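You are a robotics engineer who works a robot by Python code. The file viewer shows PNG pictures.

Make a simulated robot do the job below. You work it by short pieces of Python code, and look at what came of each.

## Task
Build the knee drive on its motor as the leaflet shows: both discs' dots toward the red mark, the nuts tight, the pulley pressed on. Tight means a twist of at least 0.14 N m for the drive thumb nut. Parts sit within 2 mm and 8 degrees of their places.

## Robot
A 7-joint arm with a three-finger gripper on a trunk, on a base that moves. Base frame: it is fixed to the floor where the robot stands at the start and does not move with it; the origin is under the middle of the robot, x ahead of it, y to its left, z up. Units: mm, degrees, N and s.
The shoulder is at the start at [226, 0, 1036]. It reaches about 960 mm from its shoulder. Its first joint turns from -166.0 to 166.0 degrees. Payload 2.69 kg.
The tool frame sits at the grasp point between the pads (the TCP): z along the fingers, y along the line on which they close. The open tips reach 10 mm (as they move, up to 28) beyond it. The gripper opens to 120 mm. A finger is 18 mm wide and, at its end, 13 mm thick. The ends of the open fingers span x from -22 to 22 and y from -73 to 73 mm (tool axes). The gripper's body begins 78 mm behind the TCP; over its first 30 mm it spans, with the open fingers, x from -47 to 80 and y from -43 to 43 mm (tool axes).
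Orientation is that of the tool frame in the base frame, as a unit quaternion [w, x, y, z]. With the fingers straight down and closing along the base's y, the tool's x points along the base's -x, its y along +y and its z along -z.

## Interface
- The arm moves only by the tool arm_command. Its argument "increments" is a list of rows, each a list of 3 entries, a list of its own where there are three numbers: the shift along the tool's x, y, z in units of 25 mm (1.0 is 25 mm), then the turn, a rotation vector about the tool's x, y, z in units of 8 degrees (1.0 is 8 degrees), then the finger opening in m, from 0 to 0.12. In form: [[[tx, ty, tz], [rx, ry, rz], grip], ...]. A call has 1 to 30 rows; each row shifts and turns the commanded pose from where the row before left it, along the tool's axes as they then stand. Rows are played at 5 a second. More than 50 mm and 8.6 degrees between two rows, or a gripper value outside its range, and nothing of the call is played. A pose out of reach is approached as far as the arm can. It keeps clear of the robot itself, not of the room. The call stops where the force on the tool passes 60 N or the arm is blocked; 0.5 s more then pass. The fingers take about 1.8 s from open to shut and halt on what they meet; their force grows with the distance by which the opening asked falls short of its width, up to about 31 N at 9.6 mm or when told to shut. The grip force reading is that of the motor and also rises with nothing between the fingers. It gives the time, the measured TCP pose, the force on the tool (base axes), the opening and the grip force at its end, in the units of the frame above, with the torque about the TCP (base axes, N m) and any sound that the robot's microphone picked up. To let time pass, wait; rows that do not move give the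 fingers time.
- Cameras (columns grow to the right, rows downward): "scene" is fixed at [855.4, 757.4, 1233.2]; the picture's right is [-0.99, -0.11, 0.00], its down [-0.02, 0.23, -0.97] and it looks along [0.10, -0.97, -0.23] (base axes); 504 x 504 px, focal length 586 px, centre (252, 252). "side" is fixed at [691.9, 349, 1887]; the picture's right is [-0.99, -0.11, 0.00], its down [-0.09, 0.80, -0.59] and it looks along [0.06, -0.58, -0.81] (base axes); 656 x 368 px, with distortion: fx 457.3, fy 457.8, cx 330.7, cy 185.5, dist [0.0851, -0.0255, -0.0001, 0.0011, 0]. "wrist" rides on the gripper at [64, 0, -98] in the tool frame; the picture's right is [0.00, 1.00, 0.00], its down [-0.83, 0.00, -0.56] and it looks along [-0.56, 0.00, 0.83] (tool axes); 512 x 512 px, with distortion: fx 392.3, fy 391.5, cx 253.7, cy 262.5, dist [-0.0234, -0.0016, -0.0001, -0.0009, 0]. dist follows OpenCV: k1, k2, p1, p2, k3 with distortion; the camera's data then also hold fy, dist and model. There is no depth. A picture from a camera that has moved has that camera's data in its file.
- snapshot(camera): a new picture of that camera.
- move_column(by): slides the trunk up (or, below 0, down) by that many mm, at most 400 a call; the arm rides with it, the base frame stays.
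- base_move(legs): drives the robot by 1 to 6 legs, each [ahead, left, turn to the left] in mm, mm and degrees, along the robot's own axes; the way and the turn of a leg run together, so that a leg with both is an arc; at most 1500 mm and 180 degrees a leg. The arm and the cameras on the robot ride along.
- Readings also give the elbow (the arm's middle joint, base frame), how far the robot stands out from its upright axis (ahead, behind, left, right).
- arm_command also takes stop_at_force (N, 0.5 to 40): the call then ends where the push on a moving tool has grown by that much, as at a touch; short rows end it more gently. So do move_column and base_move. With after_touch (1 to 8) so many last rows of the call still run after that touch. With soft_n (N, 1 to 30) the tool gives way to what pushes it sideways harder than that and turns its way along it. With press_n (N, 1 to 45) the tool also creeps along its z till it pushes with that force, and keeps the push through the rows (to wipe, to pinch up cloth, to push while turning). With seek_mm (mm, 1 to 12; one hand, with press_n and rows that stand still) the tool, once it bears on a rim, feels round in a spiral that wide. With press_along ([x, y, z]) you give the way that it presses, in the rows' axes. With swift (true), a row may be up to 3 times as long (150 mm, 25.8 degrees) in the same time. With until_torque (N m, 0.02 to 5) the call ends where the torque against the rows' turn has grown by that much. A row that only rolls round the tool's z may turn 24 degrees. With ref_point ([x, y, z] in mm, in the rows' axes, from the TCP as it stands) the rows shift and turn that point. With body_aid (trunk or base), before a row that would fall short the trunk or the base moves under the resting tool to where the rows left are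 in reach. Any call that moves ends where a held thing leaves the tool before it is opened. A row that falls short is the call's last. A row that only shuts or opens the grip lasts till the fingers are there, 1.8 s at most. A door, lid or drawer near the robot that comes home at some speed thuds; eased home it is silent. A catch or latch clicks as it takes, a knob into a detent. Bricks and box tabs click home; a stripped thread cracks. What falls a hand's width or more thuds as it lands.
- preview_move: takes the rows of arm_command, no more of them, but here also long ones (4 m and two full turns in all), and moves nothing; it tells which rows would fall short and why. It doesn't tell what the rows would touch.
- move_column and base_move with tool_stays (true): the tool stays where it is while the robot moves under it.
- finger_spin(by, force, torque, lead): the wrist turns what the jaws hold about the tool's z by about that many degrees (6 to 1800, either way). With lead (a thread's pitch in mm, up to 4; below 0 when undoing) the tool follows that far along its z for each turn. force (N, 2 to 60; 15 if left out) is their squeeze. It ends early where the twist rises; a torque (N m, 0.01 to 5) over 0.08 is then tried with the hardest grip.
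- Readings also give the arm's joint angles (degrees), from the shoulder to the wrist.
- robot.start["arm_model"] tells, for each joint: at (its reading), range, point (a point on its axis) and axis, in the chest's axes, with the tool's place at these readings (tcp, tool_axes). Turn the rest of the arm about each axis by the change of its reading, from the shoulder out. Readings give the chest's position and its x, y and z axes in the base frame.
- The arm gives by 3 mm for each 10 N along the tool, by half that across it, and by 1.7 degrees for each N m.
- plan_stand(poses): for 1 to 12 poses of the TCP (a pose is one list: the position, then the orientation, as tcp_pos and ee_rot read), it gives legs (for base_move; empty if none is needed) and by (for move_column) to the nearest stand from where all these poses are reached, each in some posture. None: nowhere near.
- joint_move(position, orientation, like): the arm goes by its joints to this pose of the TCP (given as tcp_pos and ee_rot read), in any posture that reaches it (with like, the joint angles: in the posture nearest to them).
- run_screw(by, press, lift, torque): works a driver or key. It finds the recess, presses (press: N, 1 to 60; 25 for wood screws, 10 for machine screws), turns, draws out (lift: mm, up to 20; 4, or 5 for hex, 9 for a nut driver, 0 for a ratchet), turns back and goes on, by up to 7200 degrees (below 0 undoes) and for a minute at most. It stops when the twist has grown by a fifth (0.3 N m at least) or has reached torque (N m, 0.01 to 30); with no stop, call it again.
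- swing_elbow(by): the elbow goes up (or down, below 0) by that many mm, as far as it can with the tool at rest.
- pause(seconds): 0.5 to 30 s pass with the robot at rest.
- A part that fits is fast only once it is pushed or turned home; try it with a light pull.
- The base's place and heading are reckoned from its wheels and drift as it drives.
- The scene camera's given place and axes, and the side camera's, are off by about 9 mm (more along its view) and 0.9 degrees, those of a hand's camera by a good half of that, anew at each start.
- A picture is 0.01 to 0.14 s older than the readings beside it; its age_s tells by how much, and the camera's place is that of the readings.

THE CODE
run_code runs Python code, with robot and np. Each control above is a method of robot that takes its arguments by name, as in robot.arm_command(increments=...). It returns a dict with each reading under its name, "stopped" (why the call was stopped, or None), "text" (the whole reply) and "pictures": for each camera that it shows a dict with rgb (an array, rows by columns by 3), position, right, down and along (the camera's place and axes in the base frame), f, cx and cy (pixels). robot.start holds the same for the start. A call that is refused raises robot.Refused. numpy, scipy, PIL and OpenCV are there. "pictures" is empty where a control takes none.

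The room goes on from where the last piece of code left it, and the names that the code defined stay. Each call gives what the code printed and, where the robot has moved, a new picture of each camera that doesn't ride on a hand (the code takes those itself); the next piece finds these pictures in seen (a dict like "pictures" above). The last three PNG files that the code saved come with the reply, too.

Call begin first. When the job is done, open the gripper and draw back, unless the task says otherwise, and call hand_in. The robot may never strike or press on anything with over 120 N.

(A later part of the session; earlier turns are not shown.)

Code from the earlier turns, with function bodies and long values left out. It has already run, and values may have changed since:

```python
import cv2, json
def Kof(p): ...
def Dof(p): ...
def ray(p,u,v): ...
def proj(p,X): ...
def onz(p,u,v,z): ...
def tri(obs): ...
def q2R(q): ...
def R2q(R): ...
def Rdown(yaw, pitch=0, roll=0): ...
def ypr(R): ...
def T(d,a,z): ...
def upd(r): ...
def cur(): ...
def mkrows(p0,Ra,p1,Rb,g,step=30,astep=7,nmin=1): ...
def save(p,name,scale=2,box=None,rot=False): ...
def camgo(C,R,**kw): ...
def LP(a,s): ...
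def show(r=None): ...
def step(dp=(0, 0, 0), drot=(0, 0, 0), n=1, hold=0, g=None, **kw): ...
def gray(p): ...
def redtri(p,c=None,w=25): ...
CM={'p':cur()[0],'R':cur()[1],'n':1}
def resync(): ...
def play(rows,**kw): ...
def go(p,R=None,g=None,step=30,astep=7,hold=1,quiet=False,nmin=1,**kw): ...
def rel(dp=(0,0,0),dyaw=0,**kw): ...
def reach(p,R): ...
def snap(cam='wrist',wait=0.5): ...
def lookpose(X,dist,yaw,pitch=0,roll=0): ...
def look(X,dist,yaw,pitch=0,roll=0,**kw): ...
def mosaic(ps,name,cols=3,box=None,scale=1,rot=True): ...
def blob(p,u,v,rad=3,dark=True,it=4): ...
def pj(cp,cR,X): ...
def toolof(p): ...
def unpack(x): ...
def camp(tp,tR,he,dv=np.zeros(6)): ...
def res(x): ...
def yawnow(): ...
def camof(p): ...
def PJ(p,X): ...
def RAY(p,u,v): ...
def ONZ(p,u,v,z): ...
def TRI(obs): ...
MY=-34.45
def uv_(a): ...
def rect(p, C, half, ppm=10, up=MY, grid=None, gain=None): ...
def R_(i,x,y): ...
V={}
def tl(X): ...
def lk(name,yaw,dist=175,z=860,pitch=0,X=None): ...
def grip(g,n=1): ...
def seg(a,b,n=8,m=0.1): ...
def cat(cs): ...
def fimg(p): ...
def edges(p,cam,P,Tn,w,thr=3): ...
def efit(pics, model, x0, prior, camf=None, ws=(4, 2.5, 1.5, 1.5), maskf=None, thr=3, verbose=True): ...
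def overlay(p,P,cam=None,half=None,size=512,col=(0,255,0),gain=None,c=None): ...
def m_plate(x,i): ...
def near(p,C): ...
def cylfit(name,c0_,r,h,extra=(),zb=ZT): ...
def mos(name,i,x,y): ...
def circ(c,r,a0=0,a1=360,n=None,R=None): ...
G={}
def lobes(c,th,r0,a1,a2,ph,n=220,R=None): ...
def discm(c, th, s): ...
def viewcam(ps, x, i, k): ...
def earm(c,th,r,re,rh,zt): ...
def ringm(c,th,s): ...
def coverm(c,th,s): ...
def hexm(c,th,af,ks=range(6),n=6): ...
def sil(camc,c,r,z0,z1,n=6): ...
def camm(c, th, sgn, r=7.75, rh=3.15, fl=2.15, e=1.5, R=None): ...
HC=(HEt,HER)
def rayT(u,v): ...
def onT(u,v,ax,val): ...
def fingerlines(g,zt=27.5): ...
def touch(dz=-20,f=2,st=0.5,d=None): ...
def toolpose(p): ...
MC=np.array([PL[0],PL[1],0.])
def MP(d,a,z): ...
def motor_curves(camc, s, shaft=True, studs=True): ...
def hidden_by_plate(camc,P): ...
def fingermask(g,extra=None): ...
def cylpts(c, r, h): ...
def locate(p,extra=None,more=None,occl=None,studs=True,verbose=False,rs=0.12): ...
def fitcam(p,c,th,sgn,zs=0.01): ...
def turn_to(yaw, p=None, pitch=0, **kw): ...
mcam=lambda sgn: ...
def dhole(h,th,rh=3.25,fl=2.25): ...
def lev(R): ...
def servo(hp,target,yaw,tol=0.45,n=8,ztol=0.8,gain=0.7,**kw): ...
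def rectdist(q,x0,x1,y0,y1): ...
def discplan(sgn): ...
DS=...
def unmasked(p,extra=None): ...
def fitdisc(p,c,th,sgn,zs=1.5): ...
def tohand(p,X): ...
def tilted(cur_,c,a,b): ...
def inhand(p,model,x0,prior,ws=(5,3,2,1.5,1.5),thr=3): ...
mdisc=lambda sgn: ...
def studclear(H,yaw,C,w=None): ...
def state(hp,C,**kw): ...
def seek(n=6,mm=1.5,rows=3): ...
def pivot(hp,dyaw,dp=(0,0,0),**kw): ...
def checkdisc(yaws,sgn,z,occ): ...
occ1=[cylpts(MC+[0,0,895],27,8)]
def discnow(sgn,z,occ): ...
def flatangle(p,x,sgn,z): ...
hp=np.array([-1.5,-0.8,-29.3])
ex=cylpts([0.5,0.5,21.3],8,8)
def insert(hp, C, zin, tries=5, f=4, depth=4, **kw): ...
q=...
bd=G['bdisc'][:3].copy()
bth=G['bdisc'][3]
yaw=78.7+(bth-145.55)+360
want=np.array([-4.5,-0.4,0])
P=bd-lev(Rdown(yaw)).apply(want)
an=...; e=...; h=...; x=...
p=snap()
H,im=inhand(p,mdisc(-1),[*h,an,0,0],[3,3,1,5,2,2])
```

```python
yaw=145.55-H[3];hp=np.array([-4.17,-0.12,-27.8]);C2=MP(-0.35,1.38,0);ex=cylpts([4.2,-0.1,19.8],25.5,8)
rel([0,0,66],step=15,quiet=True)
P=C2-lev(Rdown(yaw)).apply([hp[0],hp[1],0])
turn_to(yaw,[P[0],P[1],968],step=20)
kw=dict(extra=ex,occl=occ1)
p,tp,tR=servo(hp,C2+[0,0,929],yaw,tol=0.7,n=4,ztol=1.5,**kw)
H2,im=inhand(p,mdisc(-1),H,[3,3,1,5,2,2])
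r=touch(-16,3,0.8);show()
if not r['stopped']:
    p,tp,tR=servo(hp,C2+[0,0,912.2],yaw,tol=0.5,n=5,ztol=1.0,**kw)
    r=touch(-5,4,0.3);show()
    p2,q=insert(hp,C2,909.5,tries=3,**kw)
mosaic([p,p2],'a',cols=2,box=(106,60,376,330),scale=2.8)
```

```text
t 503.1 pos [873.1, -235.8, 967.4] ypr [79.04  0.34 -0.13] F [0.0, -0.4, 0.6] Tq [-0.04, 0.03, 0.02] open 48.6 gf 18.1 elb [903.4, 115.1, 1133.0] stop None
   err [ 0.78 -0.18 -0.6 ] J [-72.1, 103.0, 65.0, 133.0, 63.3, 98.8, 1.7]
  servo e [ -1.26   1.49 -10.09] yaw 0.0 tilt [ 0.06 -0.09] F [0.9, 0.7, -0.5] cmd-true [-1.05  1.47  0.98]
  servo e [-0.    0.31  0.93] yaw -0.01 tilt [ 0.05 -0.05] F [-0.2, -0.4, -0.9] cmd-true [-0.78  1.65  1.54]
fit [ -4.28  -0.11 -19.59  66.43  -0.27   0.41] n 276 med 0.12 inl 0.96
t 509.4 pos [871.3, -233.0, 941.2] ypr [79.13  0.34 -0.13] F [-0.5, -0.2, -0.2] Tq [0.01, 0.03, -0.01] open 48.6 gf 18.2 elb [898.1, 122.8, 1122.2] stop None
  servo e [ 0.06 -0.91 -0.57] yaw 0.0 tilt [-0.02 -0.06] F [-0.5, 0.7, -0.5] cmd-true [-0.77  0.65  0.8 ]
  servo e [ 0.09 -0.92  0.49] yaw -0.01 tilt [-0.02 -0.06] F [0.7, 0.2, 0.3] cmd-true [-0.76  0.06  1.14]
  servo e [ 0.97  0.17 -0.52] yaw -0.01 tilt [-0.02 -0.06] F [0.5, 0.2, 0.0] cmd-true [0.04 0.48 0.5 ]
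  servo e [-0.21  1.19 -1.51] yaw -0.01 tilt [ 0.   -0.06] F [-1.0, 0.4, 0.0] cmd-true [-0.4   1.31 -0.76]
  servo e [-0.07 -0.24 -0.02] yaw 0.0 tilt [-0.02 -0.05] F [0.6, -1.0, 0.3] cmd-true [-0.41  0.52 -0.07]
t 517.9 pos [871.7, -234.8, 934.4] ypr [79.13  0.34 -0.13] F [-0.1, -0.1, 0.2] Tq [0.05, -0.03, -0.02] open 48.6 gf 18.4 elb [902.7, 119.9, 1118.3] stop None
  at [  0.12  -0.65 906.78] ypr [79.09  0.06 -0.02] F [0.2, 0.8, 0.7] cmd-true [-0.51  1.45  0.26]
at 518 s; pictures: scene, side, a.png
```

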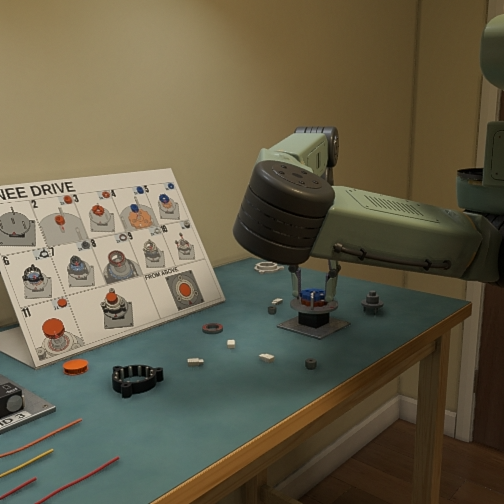

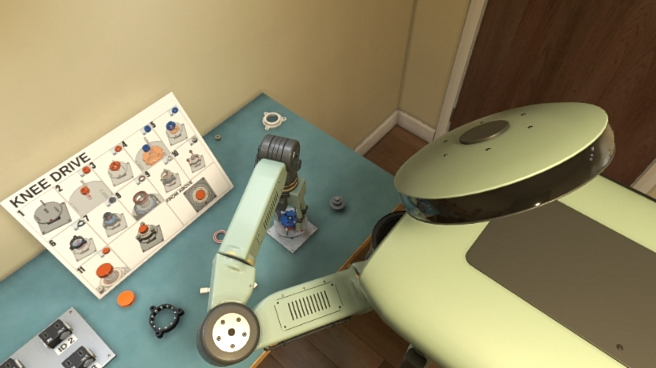

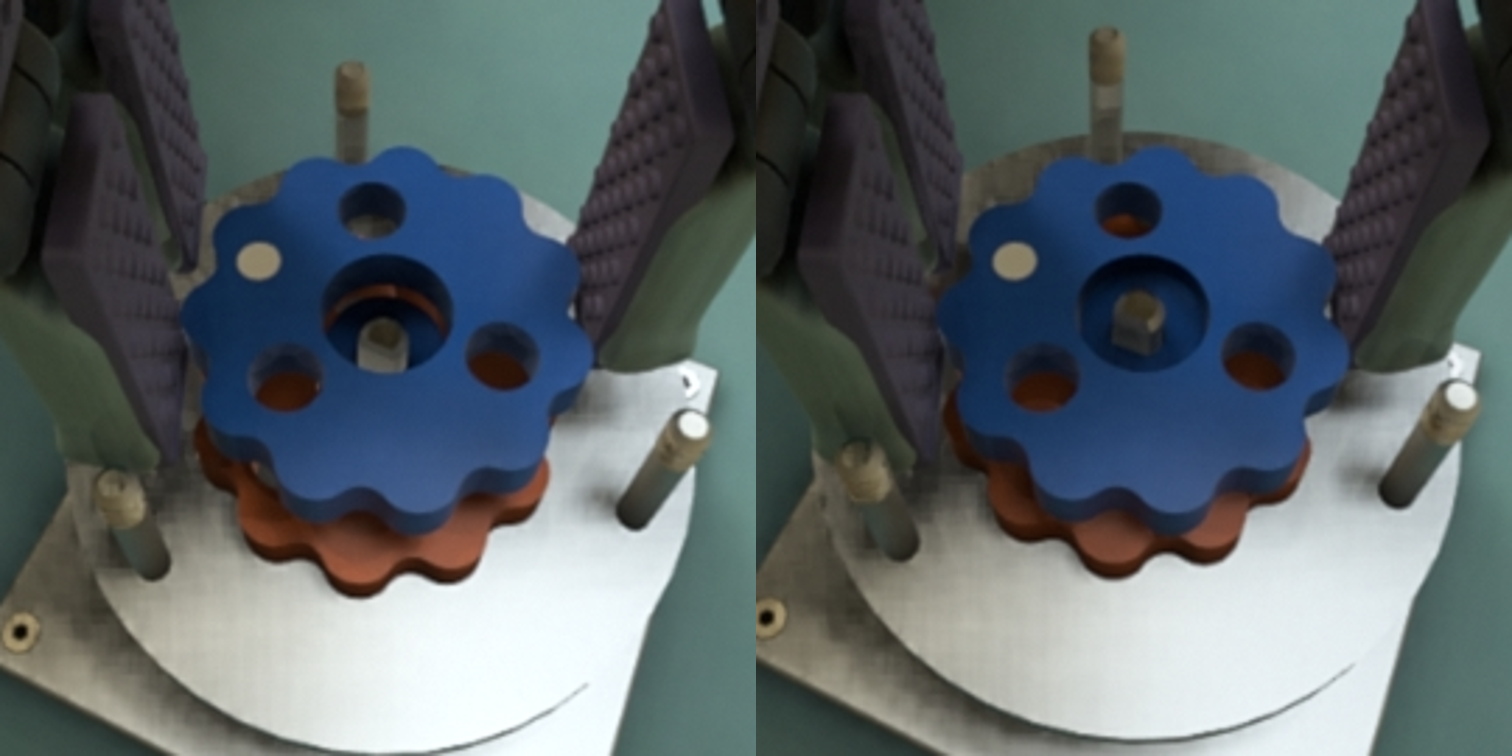

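```python
C2=MP(0,1.45,0)
p,tp,tR=servo(hp,C2+[0,0,904.3],yaw,tol=0.42,n=10,ztol=0.9,gain=0.55,**kw)
H2,im=inhand(p,mdisc(-1),H,[3,3,1,5,2,2]);print('dot',ypr(tR)[0]+H2[3])
```

```text
servo e [ 0.21  0.5  -2.49] yaw -0.02 tilt [ 0.05 -0.02] F [-0.3, 0.9, -0.2] cmd-true [-0.51  1.45  0.25]
  servo e [ 0.25  0.45 -0.12] yaw -0.03 tilt [0.04 0.  ] F [0.3, 0.7, -0.1] cmd-true [-0.38  1.76  0.05]
  servo e [ 0.36 -0.56  0.99] yaw -0.04 tilt [0.03 0.01] F [-0.3, 1.1, -0.3] cmd-true [-0.2   1.02  0.98]
  servo e [-0.7   0.18 -1.  ] yaw -0.04 tilt [0.03 0.02] F [-0.9, 0.8, -0.8] cmd-true [-1.03  1.32 -0.74]
  servo e [ 0.33  0.31 -0.04] yaw -0.03 tilt [ 0.05 -0.02] F [0.2, -0.3, -0.8] cmd-true [-0.38  1.5  -0.59]
  servo e [ 0.42 -0.69  0.04] yaw -0.02 tilt [ 0.04 -0.01] F [0.2, -0.8, -0.9] cmd-true [-0.18  0.68 -0.38]
  servo e [ 0.42 -0.7   0.03] yaw -0.02 tilt [ 0.04 -0.02] F [0.5, 0.0, 0.4] cmd-true [-0.04  0.39 -0.25]
  servo e [-0.67  0.16  0.06] yaw -0.02 tilt [ 0.05 -0.04] F [0.0, 0.3, 0.7] cmd-true [-0.87  0.94 -0.37]
  servo e [0.31 0.23 0.2 ] yaw -0.05 tilt [0.03 0.01] F [0.0, -0.4, -0.4] cmd-true [-0.27  0.88 -0.22]
fit [ -4.34  -0.13 -19.51  66.45  -0.14   0.48] n 278 med 0.14 inl 0.98
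dot 145.5757164894685
at 527 s; pictures: scene, side
```

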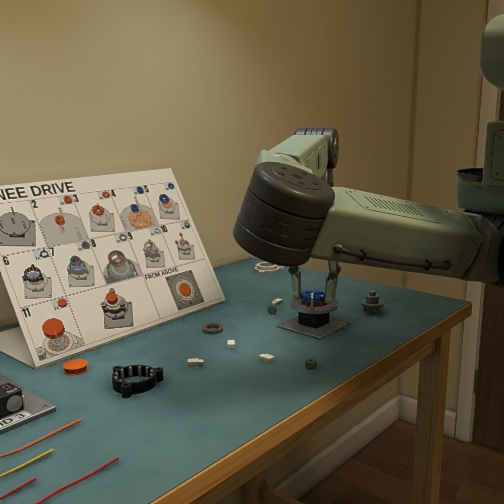

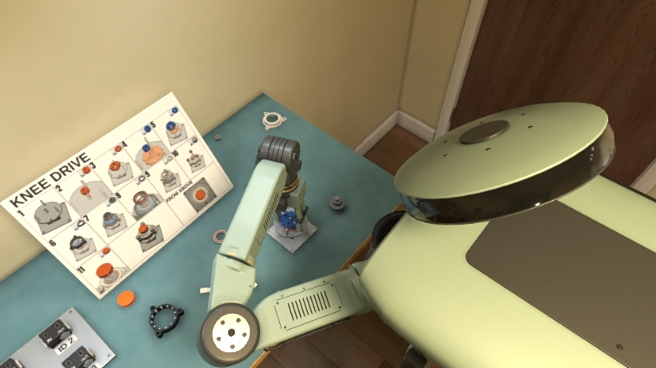

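```python
rel([0.2,0.1,-0.9],quiet=True);p,q=state(hp,C2,**kw)
grip(0.057,2);r=touch(36,4,1.3);show()
occ2=[cylpts(MC+[0,0,895],27,16)]
def both(yw):
    P,R=lookpose(MC+[0,0,908],180,yw);turn_to(yw,P,g=0.1)
    p,da,an,tp,im=discnow(-1,910.8,occ2)
    # visible part of the orange disc's outline
    c=camof(p)[0];bl=MP(da[0],da[1],910.8)
    def vis(p_,q,P):
        ok=np.ones(len(P),bool)
        for z in (902.9,905,908,910.8):
            Q=c+(P-c)*((z-c[2])/(P[:,2]-c[2]))[:,None];d=Q[:,:2]-bl[:2];f=np.arctan2(d[:,1],d[:,0])-np.radians(an-8.18)
            ok&=np.linalg.norm(d,axis=1)>23.35+1.485*np.cos(11*f)+0.6
        return ok
    m=lambda x,i:lobes([x[0],x[1],902.8],x[2],*DS[1][:4],n=440)
    x=efit([p],m,[*MP(-0.1,-1.3,0)[:2],146],[1,1,2],maskf=vis,ws=(2.5,2,1.5));v=np.array([x[0],x[1],0])-MC;print('   orange d,a',v@uv_(MY),v@uv_(MY+90),x[2])
    P=m(x,0)[0];return overlay(p,np.concatenate([P[vis(p,0,P)],discm(bl,an,DS[-1])[0]]),size=640)
ims=[both(56),both(-34)]
mosaic(ims,'a',rot=False)
```

```text
at [  0.71  -0.13 902.82] ypr [79.11  0.03 -0.02] F [-0.5, 0.7, -0.3] cmd-true [-0.92  0.72  0.19]
t 535.0 pos [873.3, -236.3, 967.5] ypr [79.13  0.18 -0.15] F [0.1, -0.6, 0.1] Tq [-0.03, -0.02, 0.01] open 57.2 gf 0.0 elb [898.0, 118.1, 1135.2] stop None
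t 536.2 pos [849.9, -270.5, 959.7] ypr [55.69 -0.05  0.15] F [0.6, -0.2, -0.8] Tq [0.0, 0.01, -0.04] open 100.5 gf 0.0 elb [927.2, 74.1, 1119.7] stop None
   err [-1.07  0.49  0.12] J [-63.9, 101.0, 65.5, 133.5, 64.8, 99.5, 16.7]
fit [ 872.49 -240.25  910.8   145.42] n 339 med 0.15 inl 0.95
   disc d,a [0.64 1.44] ang 145.42 tool -0.7773312941321141 -36.9552221411816 960.0367419740647 [55.74 -0.03  0.01] open 100.5
fit [ 870.31 -242.27  146.02] n 140 med 0.11 inl 0.96
   orange d,a -0.01320319463264836 -1.45890716143495 146.01523493419364
t 539.7 pos [841.8, -220.1, 959.5] ypr [-34.44   0.03  -0.47] F [-1.0, 0.7, 0.1] Tq [-0.03, 0.0, 0.01] open 100.5 gf 0.0 elb [889.2, 135.7, 1127.1] stop None
   err [ 0.56  0.8  -0.08] J [-74.9, 101.1, 62.2, 139.4, 61.4, 98.3, 111.3]
fit [ 872.55 -240.15  910.8   145.48] n 336 med 0.16 inl 0.94
   disc d,a [0.64 1.56] ang 145.48 tool -36.70582483486078 0.17117139995059139 959.7311883067057 [-34.18   0.1   -0.37] open 100.5
fit [ 870.4  -242.01  146.4 ] n 97 med 0.11 inl 0.94
   orange d,a -0.0847631569238125 -1.1990704272911765 146.39791385011273
at 540 s; pictures: scene, side, a.png
```

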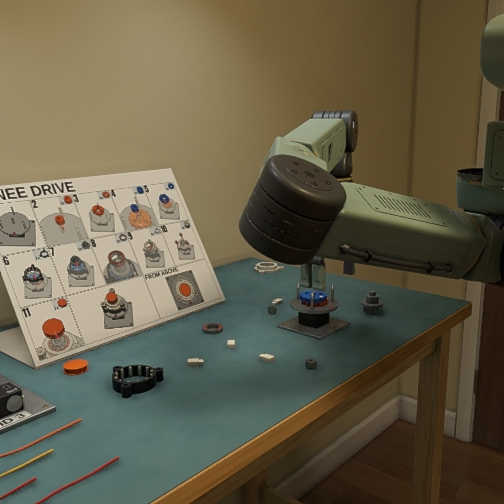

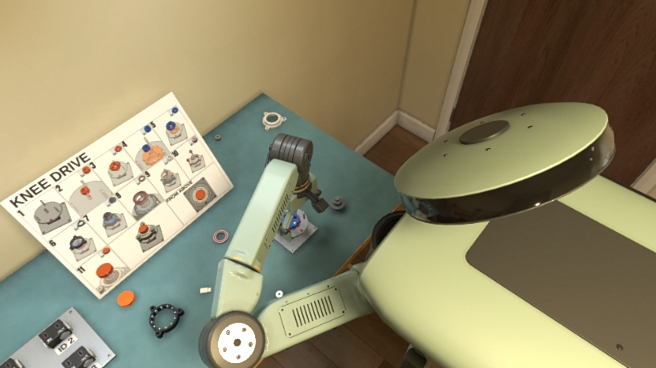

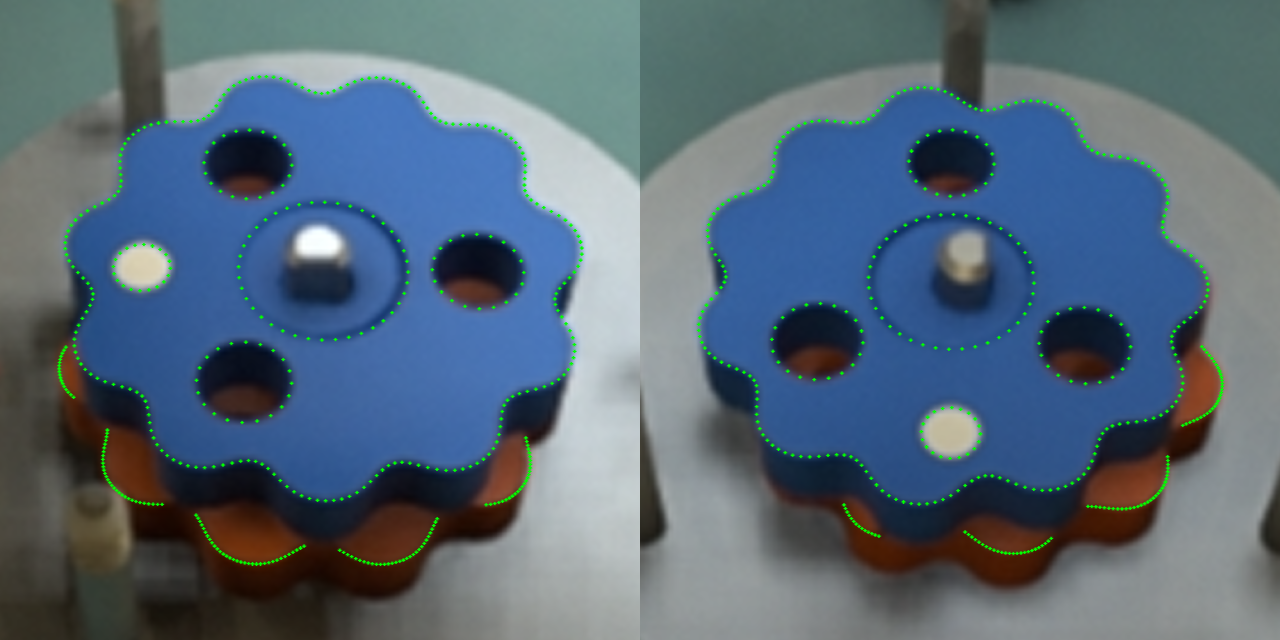

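```python
def pinroom(d,a,an,sgn,Rp=25.9):
    P=lobes(MP(d,a,0),an,*DS[sgn][:4],n=2200)[0]
    return np.array([np.linalg.norm(P-(MC+Rp*uv_(MY+30*k)),axis=1).min() for k in range(12)])
print('nominal',pinroom(0,1.5,145.55,-1));print('blue',pinroom(0.64,1.5,145.45,-1));print('orange',pinroom(-0.08,-1.33,146.1,1))
print(pinroom(0.14,1.73,145.45,-1),pinroom(0.14,1.27,145.45,-1))
x=G['ring'];ps=V['ring']
mosaic([rect(ps[0],[x[0],x[1],x[2]],45,9,gain=0.6),rect(ps[1],[x[0],x[1],x[2]],45,9,gain=0.6)],'a',cols=2,rot=False)
```

```text
nominal [2.81 2.74 2.64 2.67 2.64 2.74 2.81 2.79 2.76 2.75 2.76 2.79]
blue [2.26 2.08 2.03 2.32 3.07 3.4  3.37 3.19 2.98 2.78 2.58 2.43]
orange [2.66 2.61 2.58 2.59 2.63 2.71 2.78 2.78 2.76 2.74 2.65 2.67]
[2.8  2.61 2.39 2.38 2.68 2.94 3.08 3.08 3.03 2.98 2.93 2.89] [2.54 2.55 2.58 2.78 2.88 2.88 2.82 2.7  2.59 2.52 2.49 2.51]
at 540 s; pictures: a.png
```

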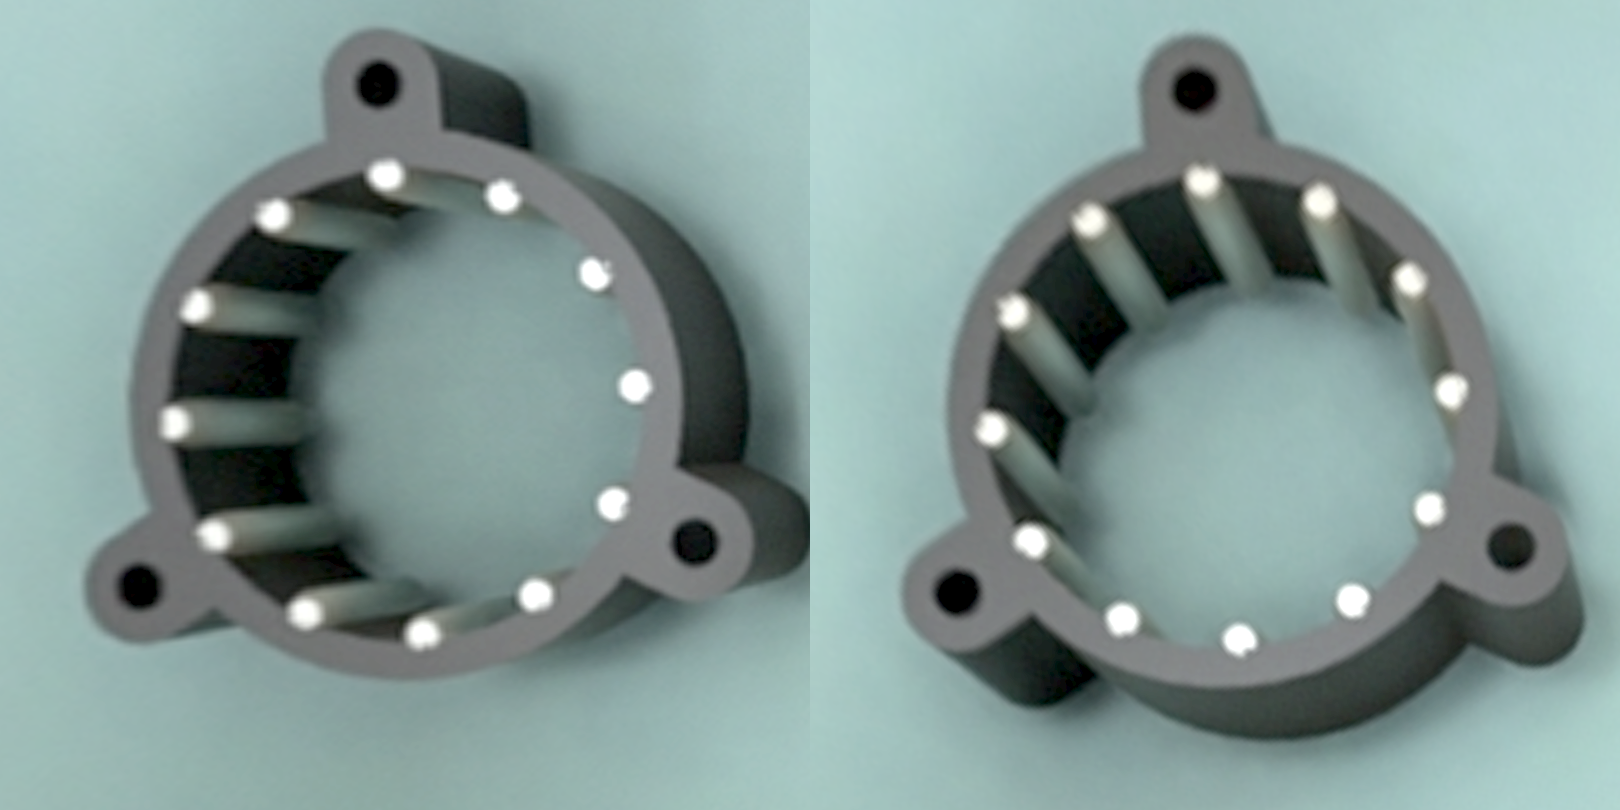

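```python
u=uv_(-10);Pn=MC-10.5*u+1.1*uv_(80)
turn_to(80,Pn+[0,0,962],g=0.078)
p,tp,tR=servo(np.zeros(3),Pn+[0,0,958],80,occl=occ2,tol=0.8,n=3,ztol=2)
r=touch(-26.5,3,1.0);show()
p,da,an,tp,im=discnow(-1,910.8,occ2)
gc=2*(24.5-(tp-MC)@u)/1000;print(gc)
g=gc+0.0012
for k in range(5):
    grip(g,2);p,da,an,tp,im=discnow(-1,910.8,occ2)
    if da[0]<0.32: break
    g-=0.0005
grip(0.079,1);r=touch(32,4,1.4)
mosaic([both(56)],'a',rot=False)
```

```text
t 544.0 pos [860.5, -238.2, 960.8] ypr [80.18 -0.01  0.16] F [0.3, -0.6, -0.6] Tq [-0.02, 0.01, 0.0] open 78.3 gf 0.1 elb [878.9, 122.8, 1167.9] stop None
   err [-0.5  -0.03 -1.2 ] J [-74.9, 109.3, 66.8, 134.8, 60.1, 91.7, 1.8]
  servo e [ 0.32  0.59 -3.36] yaw -0.08 tilt [-0.35  0.2 ] F [1.0, -0.1, 0.0] cmd-true [0.22 0.58 0.4 ]
  servo e [0.18 0.64 0.35] yaw -0.07 tilt [-0.24 -0.25] F [-0.6, 0.2, -0.6] cmd-true [0.22 0.98 0.51]
t 551.5 pos [861.2, -239.4, 931.7] ypr [80.18  0.03 -0.32] F [1.0, 0.7, 0.3] Tq [-0.01, -0.01, 0.01] open 78.3 gf 0.1 elb [883.0, 121.7, 1156.0] stop None
fit [ 872.64 -240.13  910.8   145.44] n 328 med 0.2 inl 0.96
   disc d,a [0.7  1.62] ang 145.44 tool -9.701056442205166 -3.7198758285269036 931.6536976611109 [80.03 -0.24 -0.26] open 78.3
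0.06974149169401503
fit [ 872.36 -240.06  910.8   145.4 ] n 310 med 0.23 inl 0.96
   disc d,a [0.42 1.52] ang 145.4 tool -9.657718070141836 -3.7530831413892387 931.6631662249765 [80.03  0.23 -0.14] open 71.2
fit [ 872.36 -240.06  910.8   145.41] n 310 med 0.2 inl 0.96
   disc d,a [0.43 1.52] ang 145.41 tool -9.655073678937613 -3.7572413446721833 931.6516711482352 [80.03  0.23 -0.13] open 71.2
fit [ 871.88 -239.93  910.8   145.29] n 309 med 0.2 inl 0.97
   disc d,a [-0.04  1.36] ang 145.29 tool -9.655295168634721 -3.759974459484482 931.6567765022756 [80.03  0.24 -0.14] open 69.9
t 562.6 pos [849.6, -269.2, 959.5] ypr [55.95 -0.15  0.21] F [-0.2, -0.1, -0.1] Tq [0.01, -0.04, 0.01] open 99.8 gf 0.0 elb [905.4, 81.6, 1152.7] stop None
   err [-1.37  1.79 -0.08] J [-66.7, 106.6, 67.1, 133.4, 62.2, 94.2, 19.4]
fit [ 871.74 -240.06  910.8   145.21] n 340 med 0.15 inl 0.95
   disc d,a [-0.09  1.17] ang 145.21 tool -1.3653938353665664 -35.969025990021706 959.4555211920131 [55.9  -0.02 -0.02] open 99.8
fit [ 870.24 -242.22  146.08] n 127 med 0.15 inl 0.91
   orange d,a -0.10754817145023854 -1.459879247873013 146.0777017143728
at 563 s; pictures: scene, side, a.png
```

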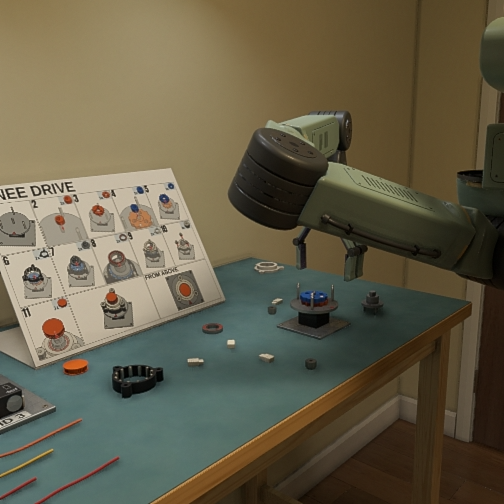

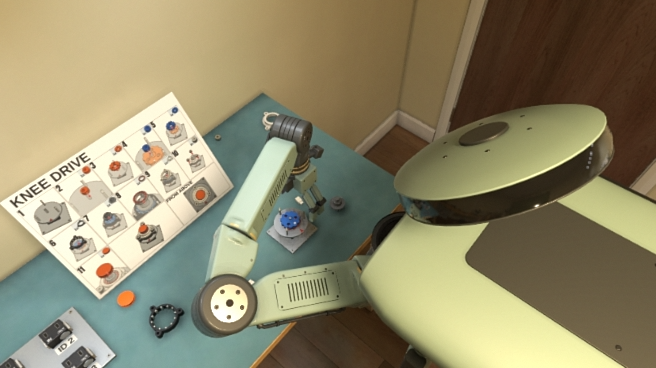

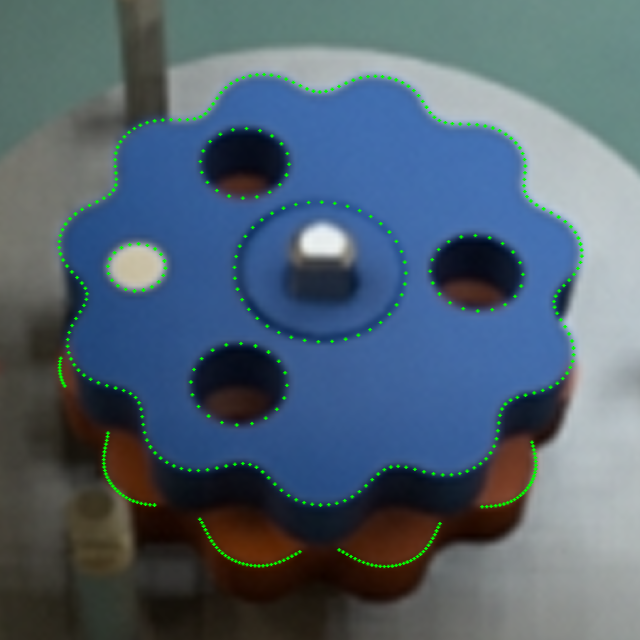

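```python
RS=np.array([36.03,6.46,2.66,31.0,25.9,1.58,0])
def fitring(p,c,th,zs=1.5):
    m=lambda x,i:ringm(x[:3],x[3],RS)
    x=efit([p],m,[*c,th],[3,3,zs,5],ws=(5,3,2,1.5),maskf=unmasked(p));return x,overlay(p,m(x,0)[0],size=512,gain=.7)
rg=np.array([1121.0,18.9,868]);rth=90.19;yaw=60.19
want=np.array([0,5.75,0]);P=rg-lev(Rdown(yaw)).apply(want)
rel([0,0,15],quiet=True)
turn_to(yaw,[P[0],P[1],975],g=0.088)
go([P[0],P[1],905],step=15)
p=snap();x,im=fitring(p,rg,rth);h=tohand(p,x[:3]);print(h,x[3]-ypr(toolpose(p)[1])[0])
e=h-want;e[2]=0
go(CM['p']+lev(CM['R']).apply(e)*0.7+[0,0,-25],step=2,stop_at_force=3)
for k in range(4):
    p2=snap();x,im2=fitring(p2,rg,rth);h=tohand(p2,x[:3]);an=(x[3]-ypr(toolpose(p2)[1])[0]);print(h,an)
    e=h-want;e[2]=0
    if np.abs(e).max()<0.6: break
    go(CM['p']+lev(CM['R']).apply(e)*0.8,quiet=True)
mosaic([im,im2],'a',rot=False);mosaic([p2],'b',scale=1.5)
```

```text
t 567.1 pos [1126.0, 13.6, 975.1] ypr [59.84 -0.31 -0.08] F [-0.3, -0.2, 0.2] Tq [0.0, -0.02, -0.01] open 88.1 gf 0.1 elb [826.4, 198.3, 1130.9] stop None
   err [ 0.01 -2.44  0.1 ] J [-90.7, 104.0, 78.0, 91.0, 75.1, 101.3, 83.3]
t 568.5 pos [1126.6, 14.4, 905.0] ypr [60.   -0.31 -0.08] F [-0.4, 0.1, -0.3] Tq [-0.01, -0.02, -0.01] open 88.1 gf 0.1 elb [825.9, 207.4, 1094.9] stop None
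   err [ 0.61 -1.64  0.  ] J [-91.6, 98.9, 83.0, 94.9, 80.3, 95.9, 82.2]
fit [1119.92   18.93  868.36   90.33] n 277 med 0.12 inl 0.95
[  0.36   8.18 -37.04] 30.336349377960467
t 572.0 pos [1126.6, 16.6, 879.0] ypr [60.   -0.27 -0.24] F [0.2, -0.1, 0.1] Tq [0.02, -0.03, -0.01] open 88.1 gf 0.1 elb [823.4, 209.0, 1084.8] stop None
   err [ 1.84 -0.18 -1.  ] J [-92.2, 97.1, 84.9, 96.3, 82.1, 94.0, 81.9]
fit [1120.83   18.7   867.72   90.32] n 269 med 0.19 inl 0.91
[ -0.07   6.02 -11.73] 30.367784030689016
at 573 s; pictures: scene, side, a.png, b.png
```

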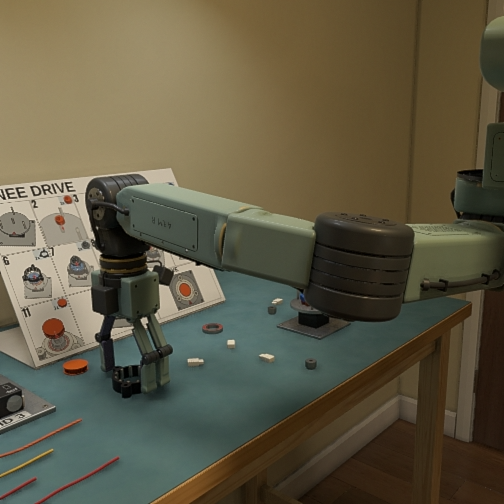

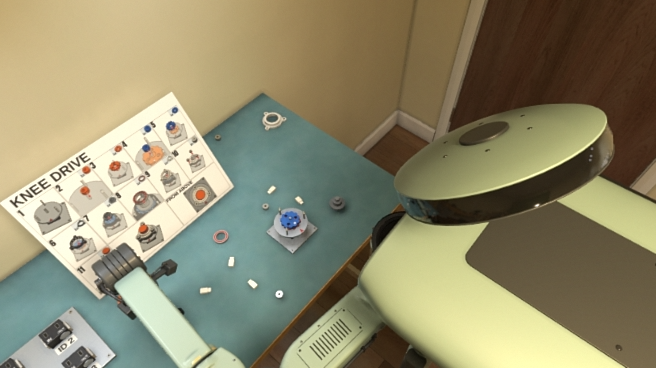

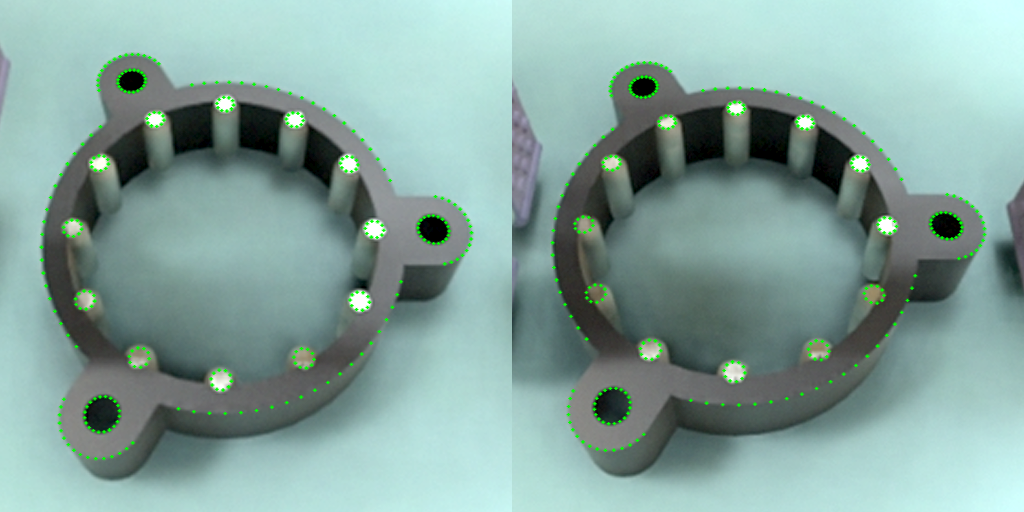

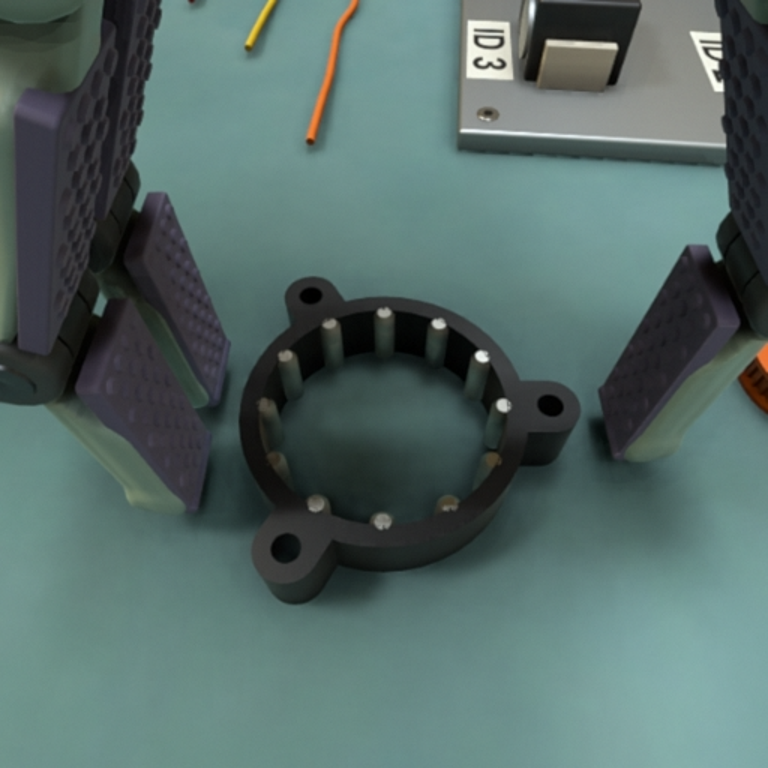

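```python
grip(0.065,3);show()
rel([0,0,25],step=6,quiet=True)
mring=lambda x:tilted(ringm(x[:3],x[3],RS),x[:3],x[4],x[5])
p=snap();H,im=inhand(p,mring,[*h,an,0,0],[3,3,1,5,2,2]);show()
yaw=85.55-H[3];hp=np.array([H[0],H[1],H[2]-18])
def ringhull(H):
    c=np.array([-H[0],H[1],-H[2]]);out=[cylpts(c,31.5,18)]
    return out[0]
ex=cylpts([-H[0],H[1],-H[2]],32,18)
rel([0,0,68],step=15,quiet=True)
P=MC-lev(Rdown(yaw)).apply([hp[0],hp[1],0])
turn_to(yaw,[P[0],P[1],972],step=20)
p=snap();H2,im2=inhand(p,mring,H,[3,3,1,5,2,2])
tp,tR=locate(p,extra=ex,occl=occ2,verbose=True)
mosaic([im,im2],'a',rot=False);mosaic([overlay(p,p['P'],size=900,half=170,c=(250,190))],'b',rot=False)
```

```text
t 573.7 pos [1126.6, 16.6, 879.2] ypr [60.   -0.31 -0.08] F [0.2, 0.5, 0.6] Tq [-0.03, 0.03, -0.02] open 72.3 gf 20.2 elb [825.1, 212.2, 1081.9] stop None
fit [ -0.19   6.35 -11.92  30.42   0.15  -0.32] n 225 med 0.2 inl 0.93
t 575.6 pos [1125.9, 16.6, 905.3] ypr [60.   -0.27 -0.24] F [-0.3, 0.1, -0.6] Tq [-0.02, -0.01, 0.04] open 72.3 gf 20.4 elb [819.4, 210.2, 1097.8] stop None
t 581.6 pos [876.6, -244.2, 972.6] ypr [55.28  0.11  0.2 ] F [0.7, -0.3, 0.0] Tq [0.01, -0.03, -0.01] open 72.3 gf 20.7 elb [875.0, 116.8, 1185.8] stop None
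   err [0.13 0.35 0.6 ] J [-74.5, 111.8, 67.7, 131.2, 59.1, 91.3, 29.9]
fit [ -0.16   6.33 -11.92  30.48   0.28  -0.25] n 230 med 0.2 inl 0.89
fit [ 0.04  0.35 -0.65 -0.14  0.05 -0.01] n 137 med 0.08 inl 0.95
at 582 s; pictures: scene, side, a.png, b.png
```

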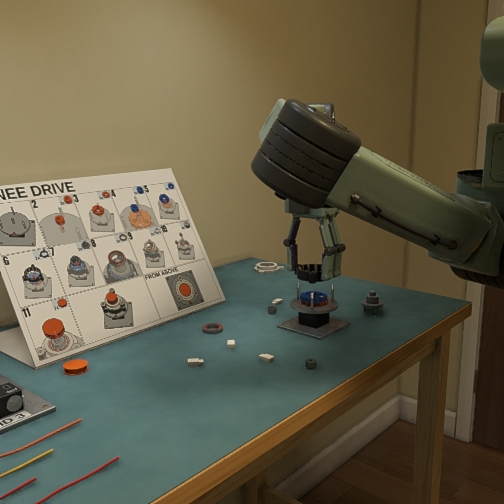

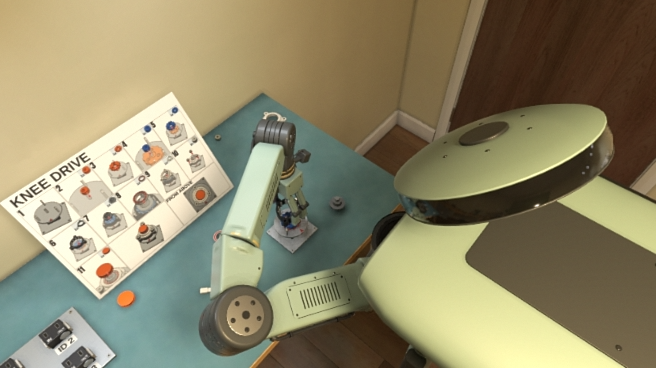

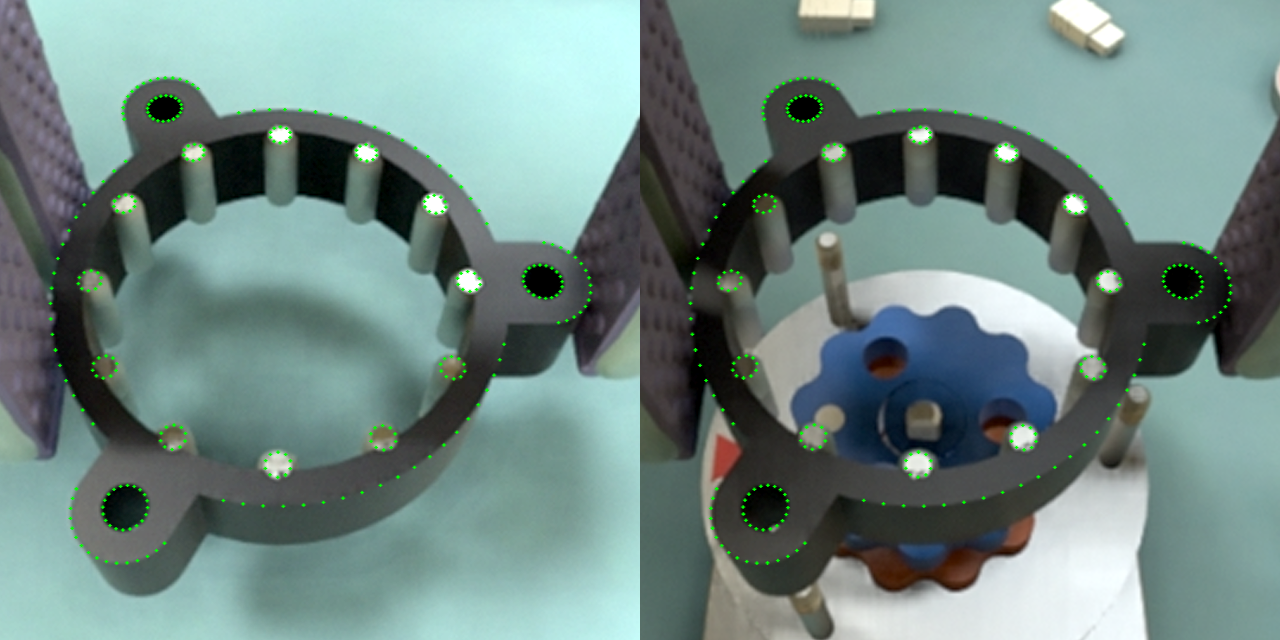

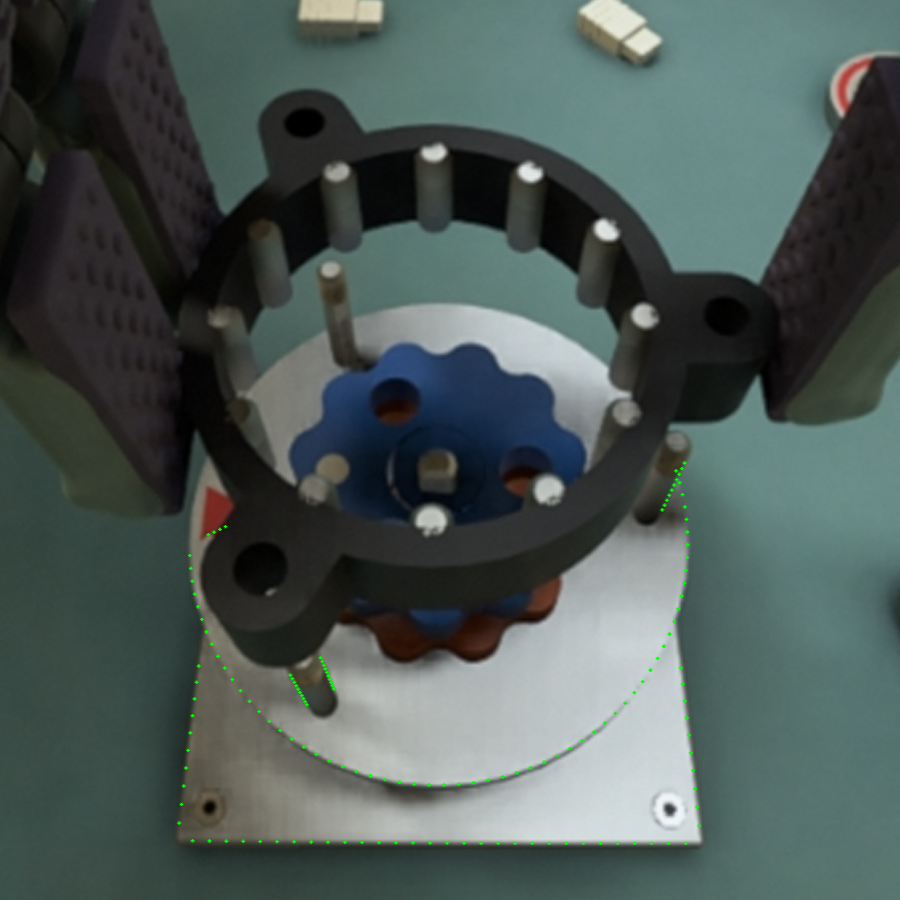

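```python
def fingermask(g,extra=None):
    M=np.zeros((512,512),np.uint8);h=g/2
    def box(xs,ys,zs):
        P=np.array([[a,b,c] for a in xs for b in ys for c in zs],float);uv=pj(*HC,P);cv2.fillConvexPoly(M,cv2.convexHull(np.clip(uv,-2000,2000).astype(np.int32)),1)
    box((-23,23),(h-1,h+14),(-10,28));box((-10,10),(-h+1,-h-14),(-10,28))
    box((-23,23),(h-1,h+24),(-24,-4));box((-11,11),(-h+1,-h-24),(-24,-4))
    box((-23,23),(h,50),(-65,-22));box((-11,11),(-h,-50),(-65,-22))
    if extra is not None:
        for e_ in (extra if isinstance(extra,list) else [extra]): cv2.fillConvexPoly(M,cv2.convexHull(pj(*HC,e_).astype(np.int32)),1)
    return cv2.dilate(M,np.ones((5,5)))>0
L2T=lambda v:np.array([-v[0],v[1],-v[2]])
H=(H+H2)/2;yaw=85.55-H[3];hp=np.array([H[0],H[1],H[2]-18])
ex=[cylpts(L2T(H[:3]),31.5,18)]+[cylpts(L2T(H[:3]+36*uv_(H[3]+120*k)),7,18) for k in range(3)]
kw=dict(extra=ex,occl=occ2)
p,tp,tR=servo(hp,MC+[0,0,932],yaw,tol=0.8,n=3,ztol=2,**kw)
p,tp,tR=servo(hp,MC+[0,0,926.2],yaw,tol=0.5,n=6,gain=0.6,**kw)
r=touch(-5,4,0.3);show()
p2,q=insert(hp,MC,922.8,tries=4,**kw)
mosaic([p,p2],'a',cols=2,box=(86,30,406,350),scale=2.4)
```

```text
servo e [-0.21 -0.79 -9.89] yaw -0.13 tilt [0.04 0.16] F [-0.2, -1.0, -0.4] cmd-true [-0.23 -0.66  0.32]
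  servo e [-0.15  0.63  0.78] yaw -0.12 tilt [-0.02  0.15] F [0.2, -0.8, 0.1] cmd-true [-0.35  0.25  1.13]
  servo e [-0.26  0.6  -4.96] yaw -0.12 tilt [-0.04  0.19] F [0.1, -0.5, -0.3] cmd-true [-0.48  0.23  1.2 ]
  servo e [ 0.12  0.24 -0.65] yaw -0.1 tilt [-0.02  0.12] F [0.3, 0.2, -0.9] cmd-true [-0.48  0.43  0.54]
t 589.5 pos [876.1, -243.1, 951.2] ypr [55.18  0.26  0.25] F [0.4, 0.6, -0.6] Tq [-0.01, 0.01, -0.03] open 72.3 gf 20.2 elb [881.4, 117.6, 1174.3] stop None
  at [ -0.54   0.34 921.84] ypr [55.12 -0.1   0.04] F [1.5, -0.1, -0.8] cmd-true [-0.01  0.05  0.32]
at 590 s; pictures: scene, side, a.png
```

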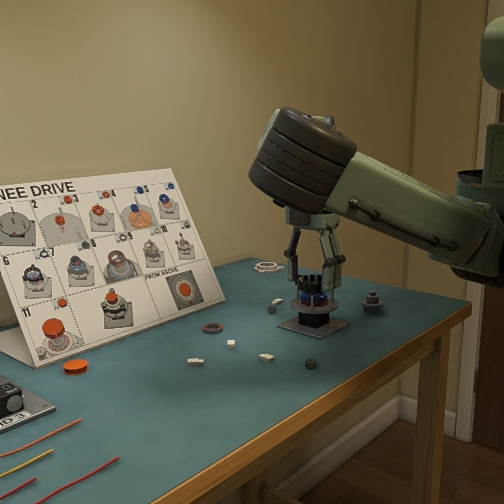

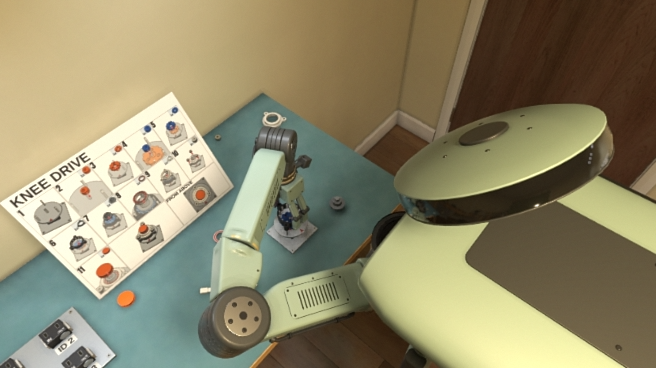

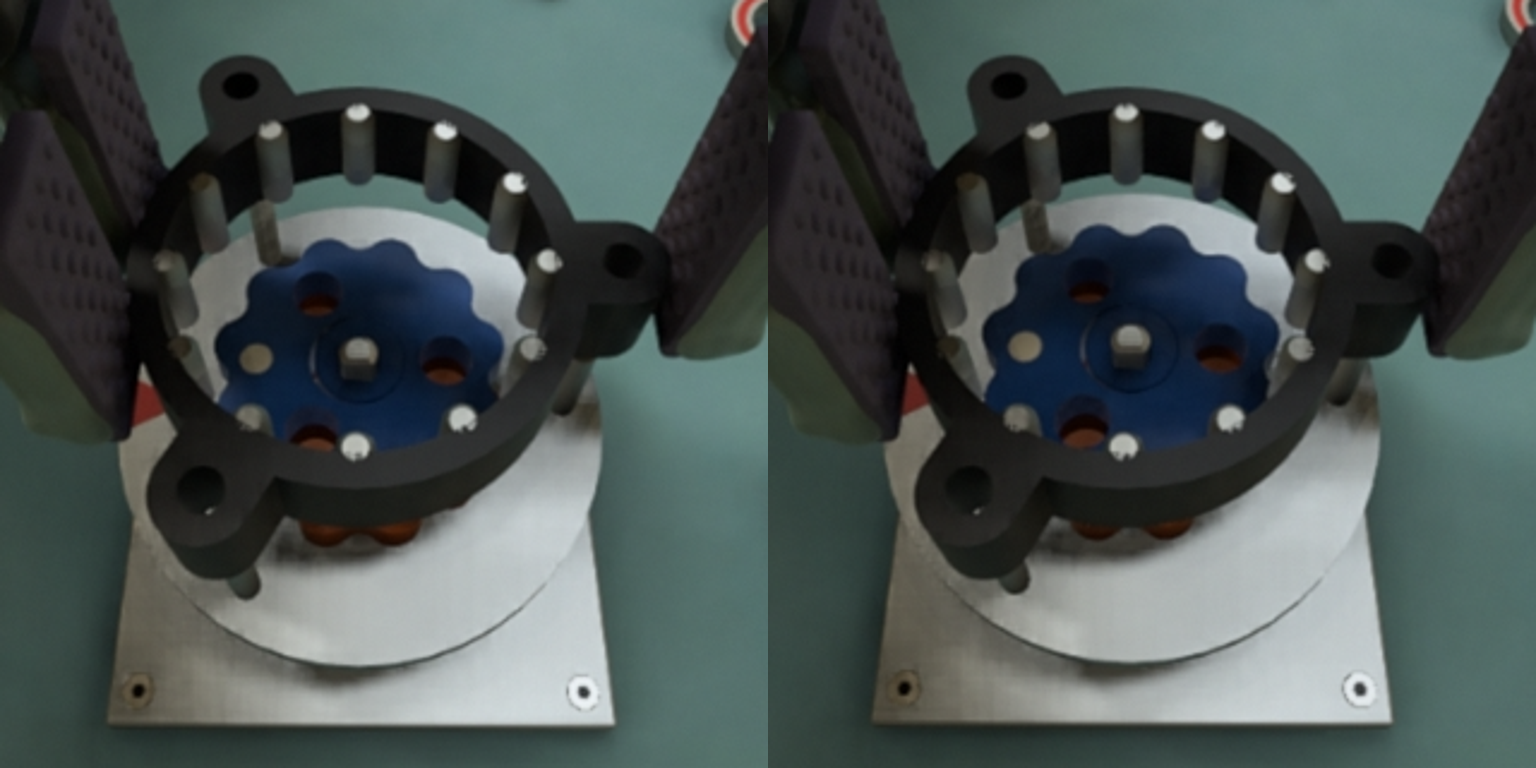

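```python
rel([0.3,-0.15,0],quiet=True)
r=touch(-9,6,0.5);show()
p,q=state(hp,MC,**kw)
for k in range(3):
    if q[2]<895.6: break
    r=touch(-min(9,q[2]-893),6,0.4);show()
    p2,q=state(hp,MC,**kw)
    if r['stopped']: break
H3,im=inhand(p2,mring,H,[3,3,1,5,2,2])
mosaic([p,p2],'a',cols=2,box=(86,30,406,350),scale=2.4)
```

```text
t 594.2 pos [876.2, -244.5, 944.5] ypr [55.18  0.11  0.2 ] F [0.9, 0.3, -0.1] Tq [0.02, -0.02, -0.02] open 72.3 gf 20.6 elb [881.6, 115.6, 1174.5] stop None
  at [ -0.27   0.26 913.27] ypr [55.13 -0.11  0.14] F [0.0, -0.4, -0.1] cmd-true [-0.04  0.15  0.04]
t 599.5 pos [876.0, -244.2, 934.1] ypr [55.18  0.21  0.15] F [2.5, 1.0, -0.5] Tq [0.01, -0.06, -0.06] open 72.3 gf 20.2 elb [882.4, 115.8, 1167.2] stop None
  at [ -0.47   0.1  903.63] ypr [55.18 -0.1   0.06] F [2.3, 0.4, 0.6] cmd-true [0.19 0.29 0.68]
t 604.8 pos [876.0, -242.7, 924.8] ypr [55.18  0.21  0.15] F [2.0, 0.2, -1.6] Tq [0.0, -0.07, -0.04] open 72.3 gf 20.2 elb [885.0, 115.0, 1165.2] stop None
  at [ -0.44   0.08 894.2 ] ypr [55.14 -0.16  0.09] F [1.5, -0.9, -0.4] cmd-true [0.14 0.3  1.11]
fit [ -0.16   6.32 -12.01  30.45   0.14  -0.4 ] n 198 med 0.19 inl 0.86
at 605 s; pictures: scene, side, a.png
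```

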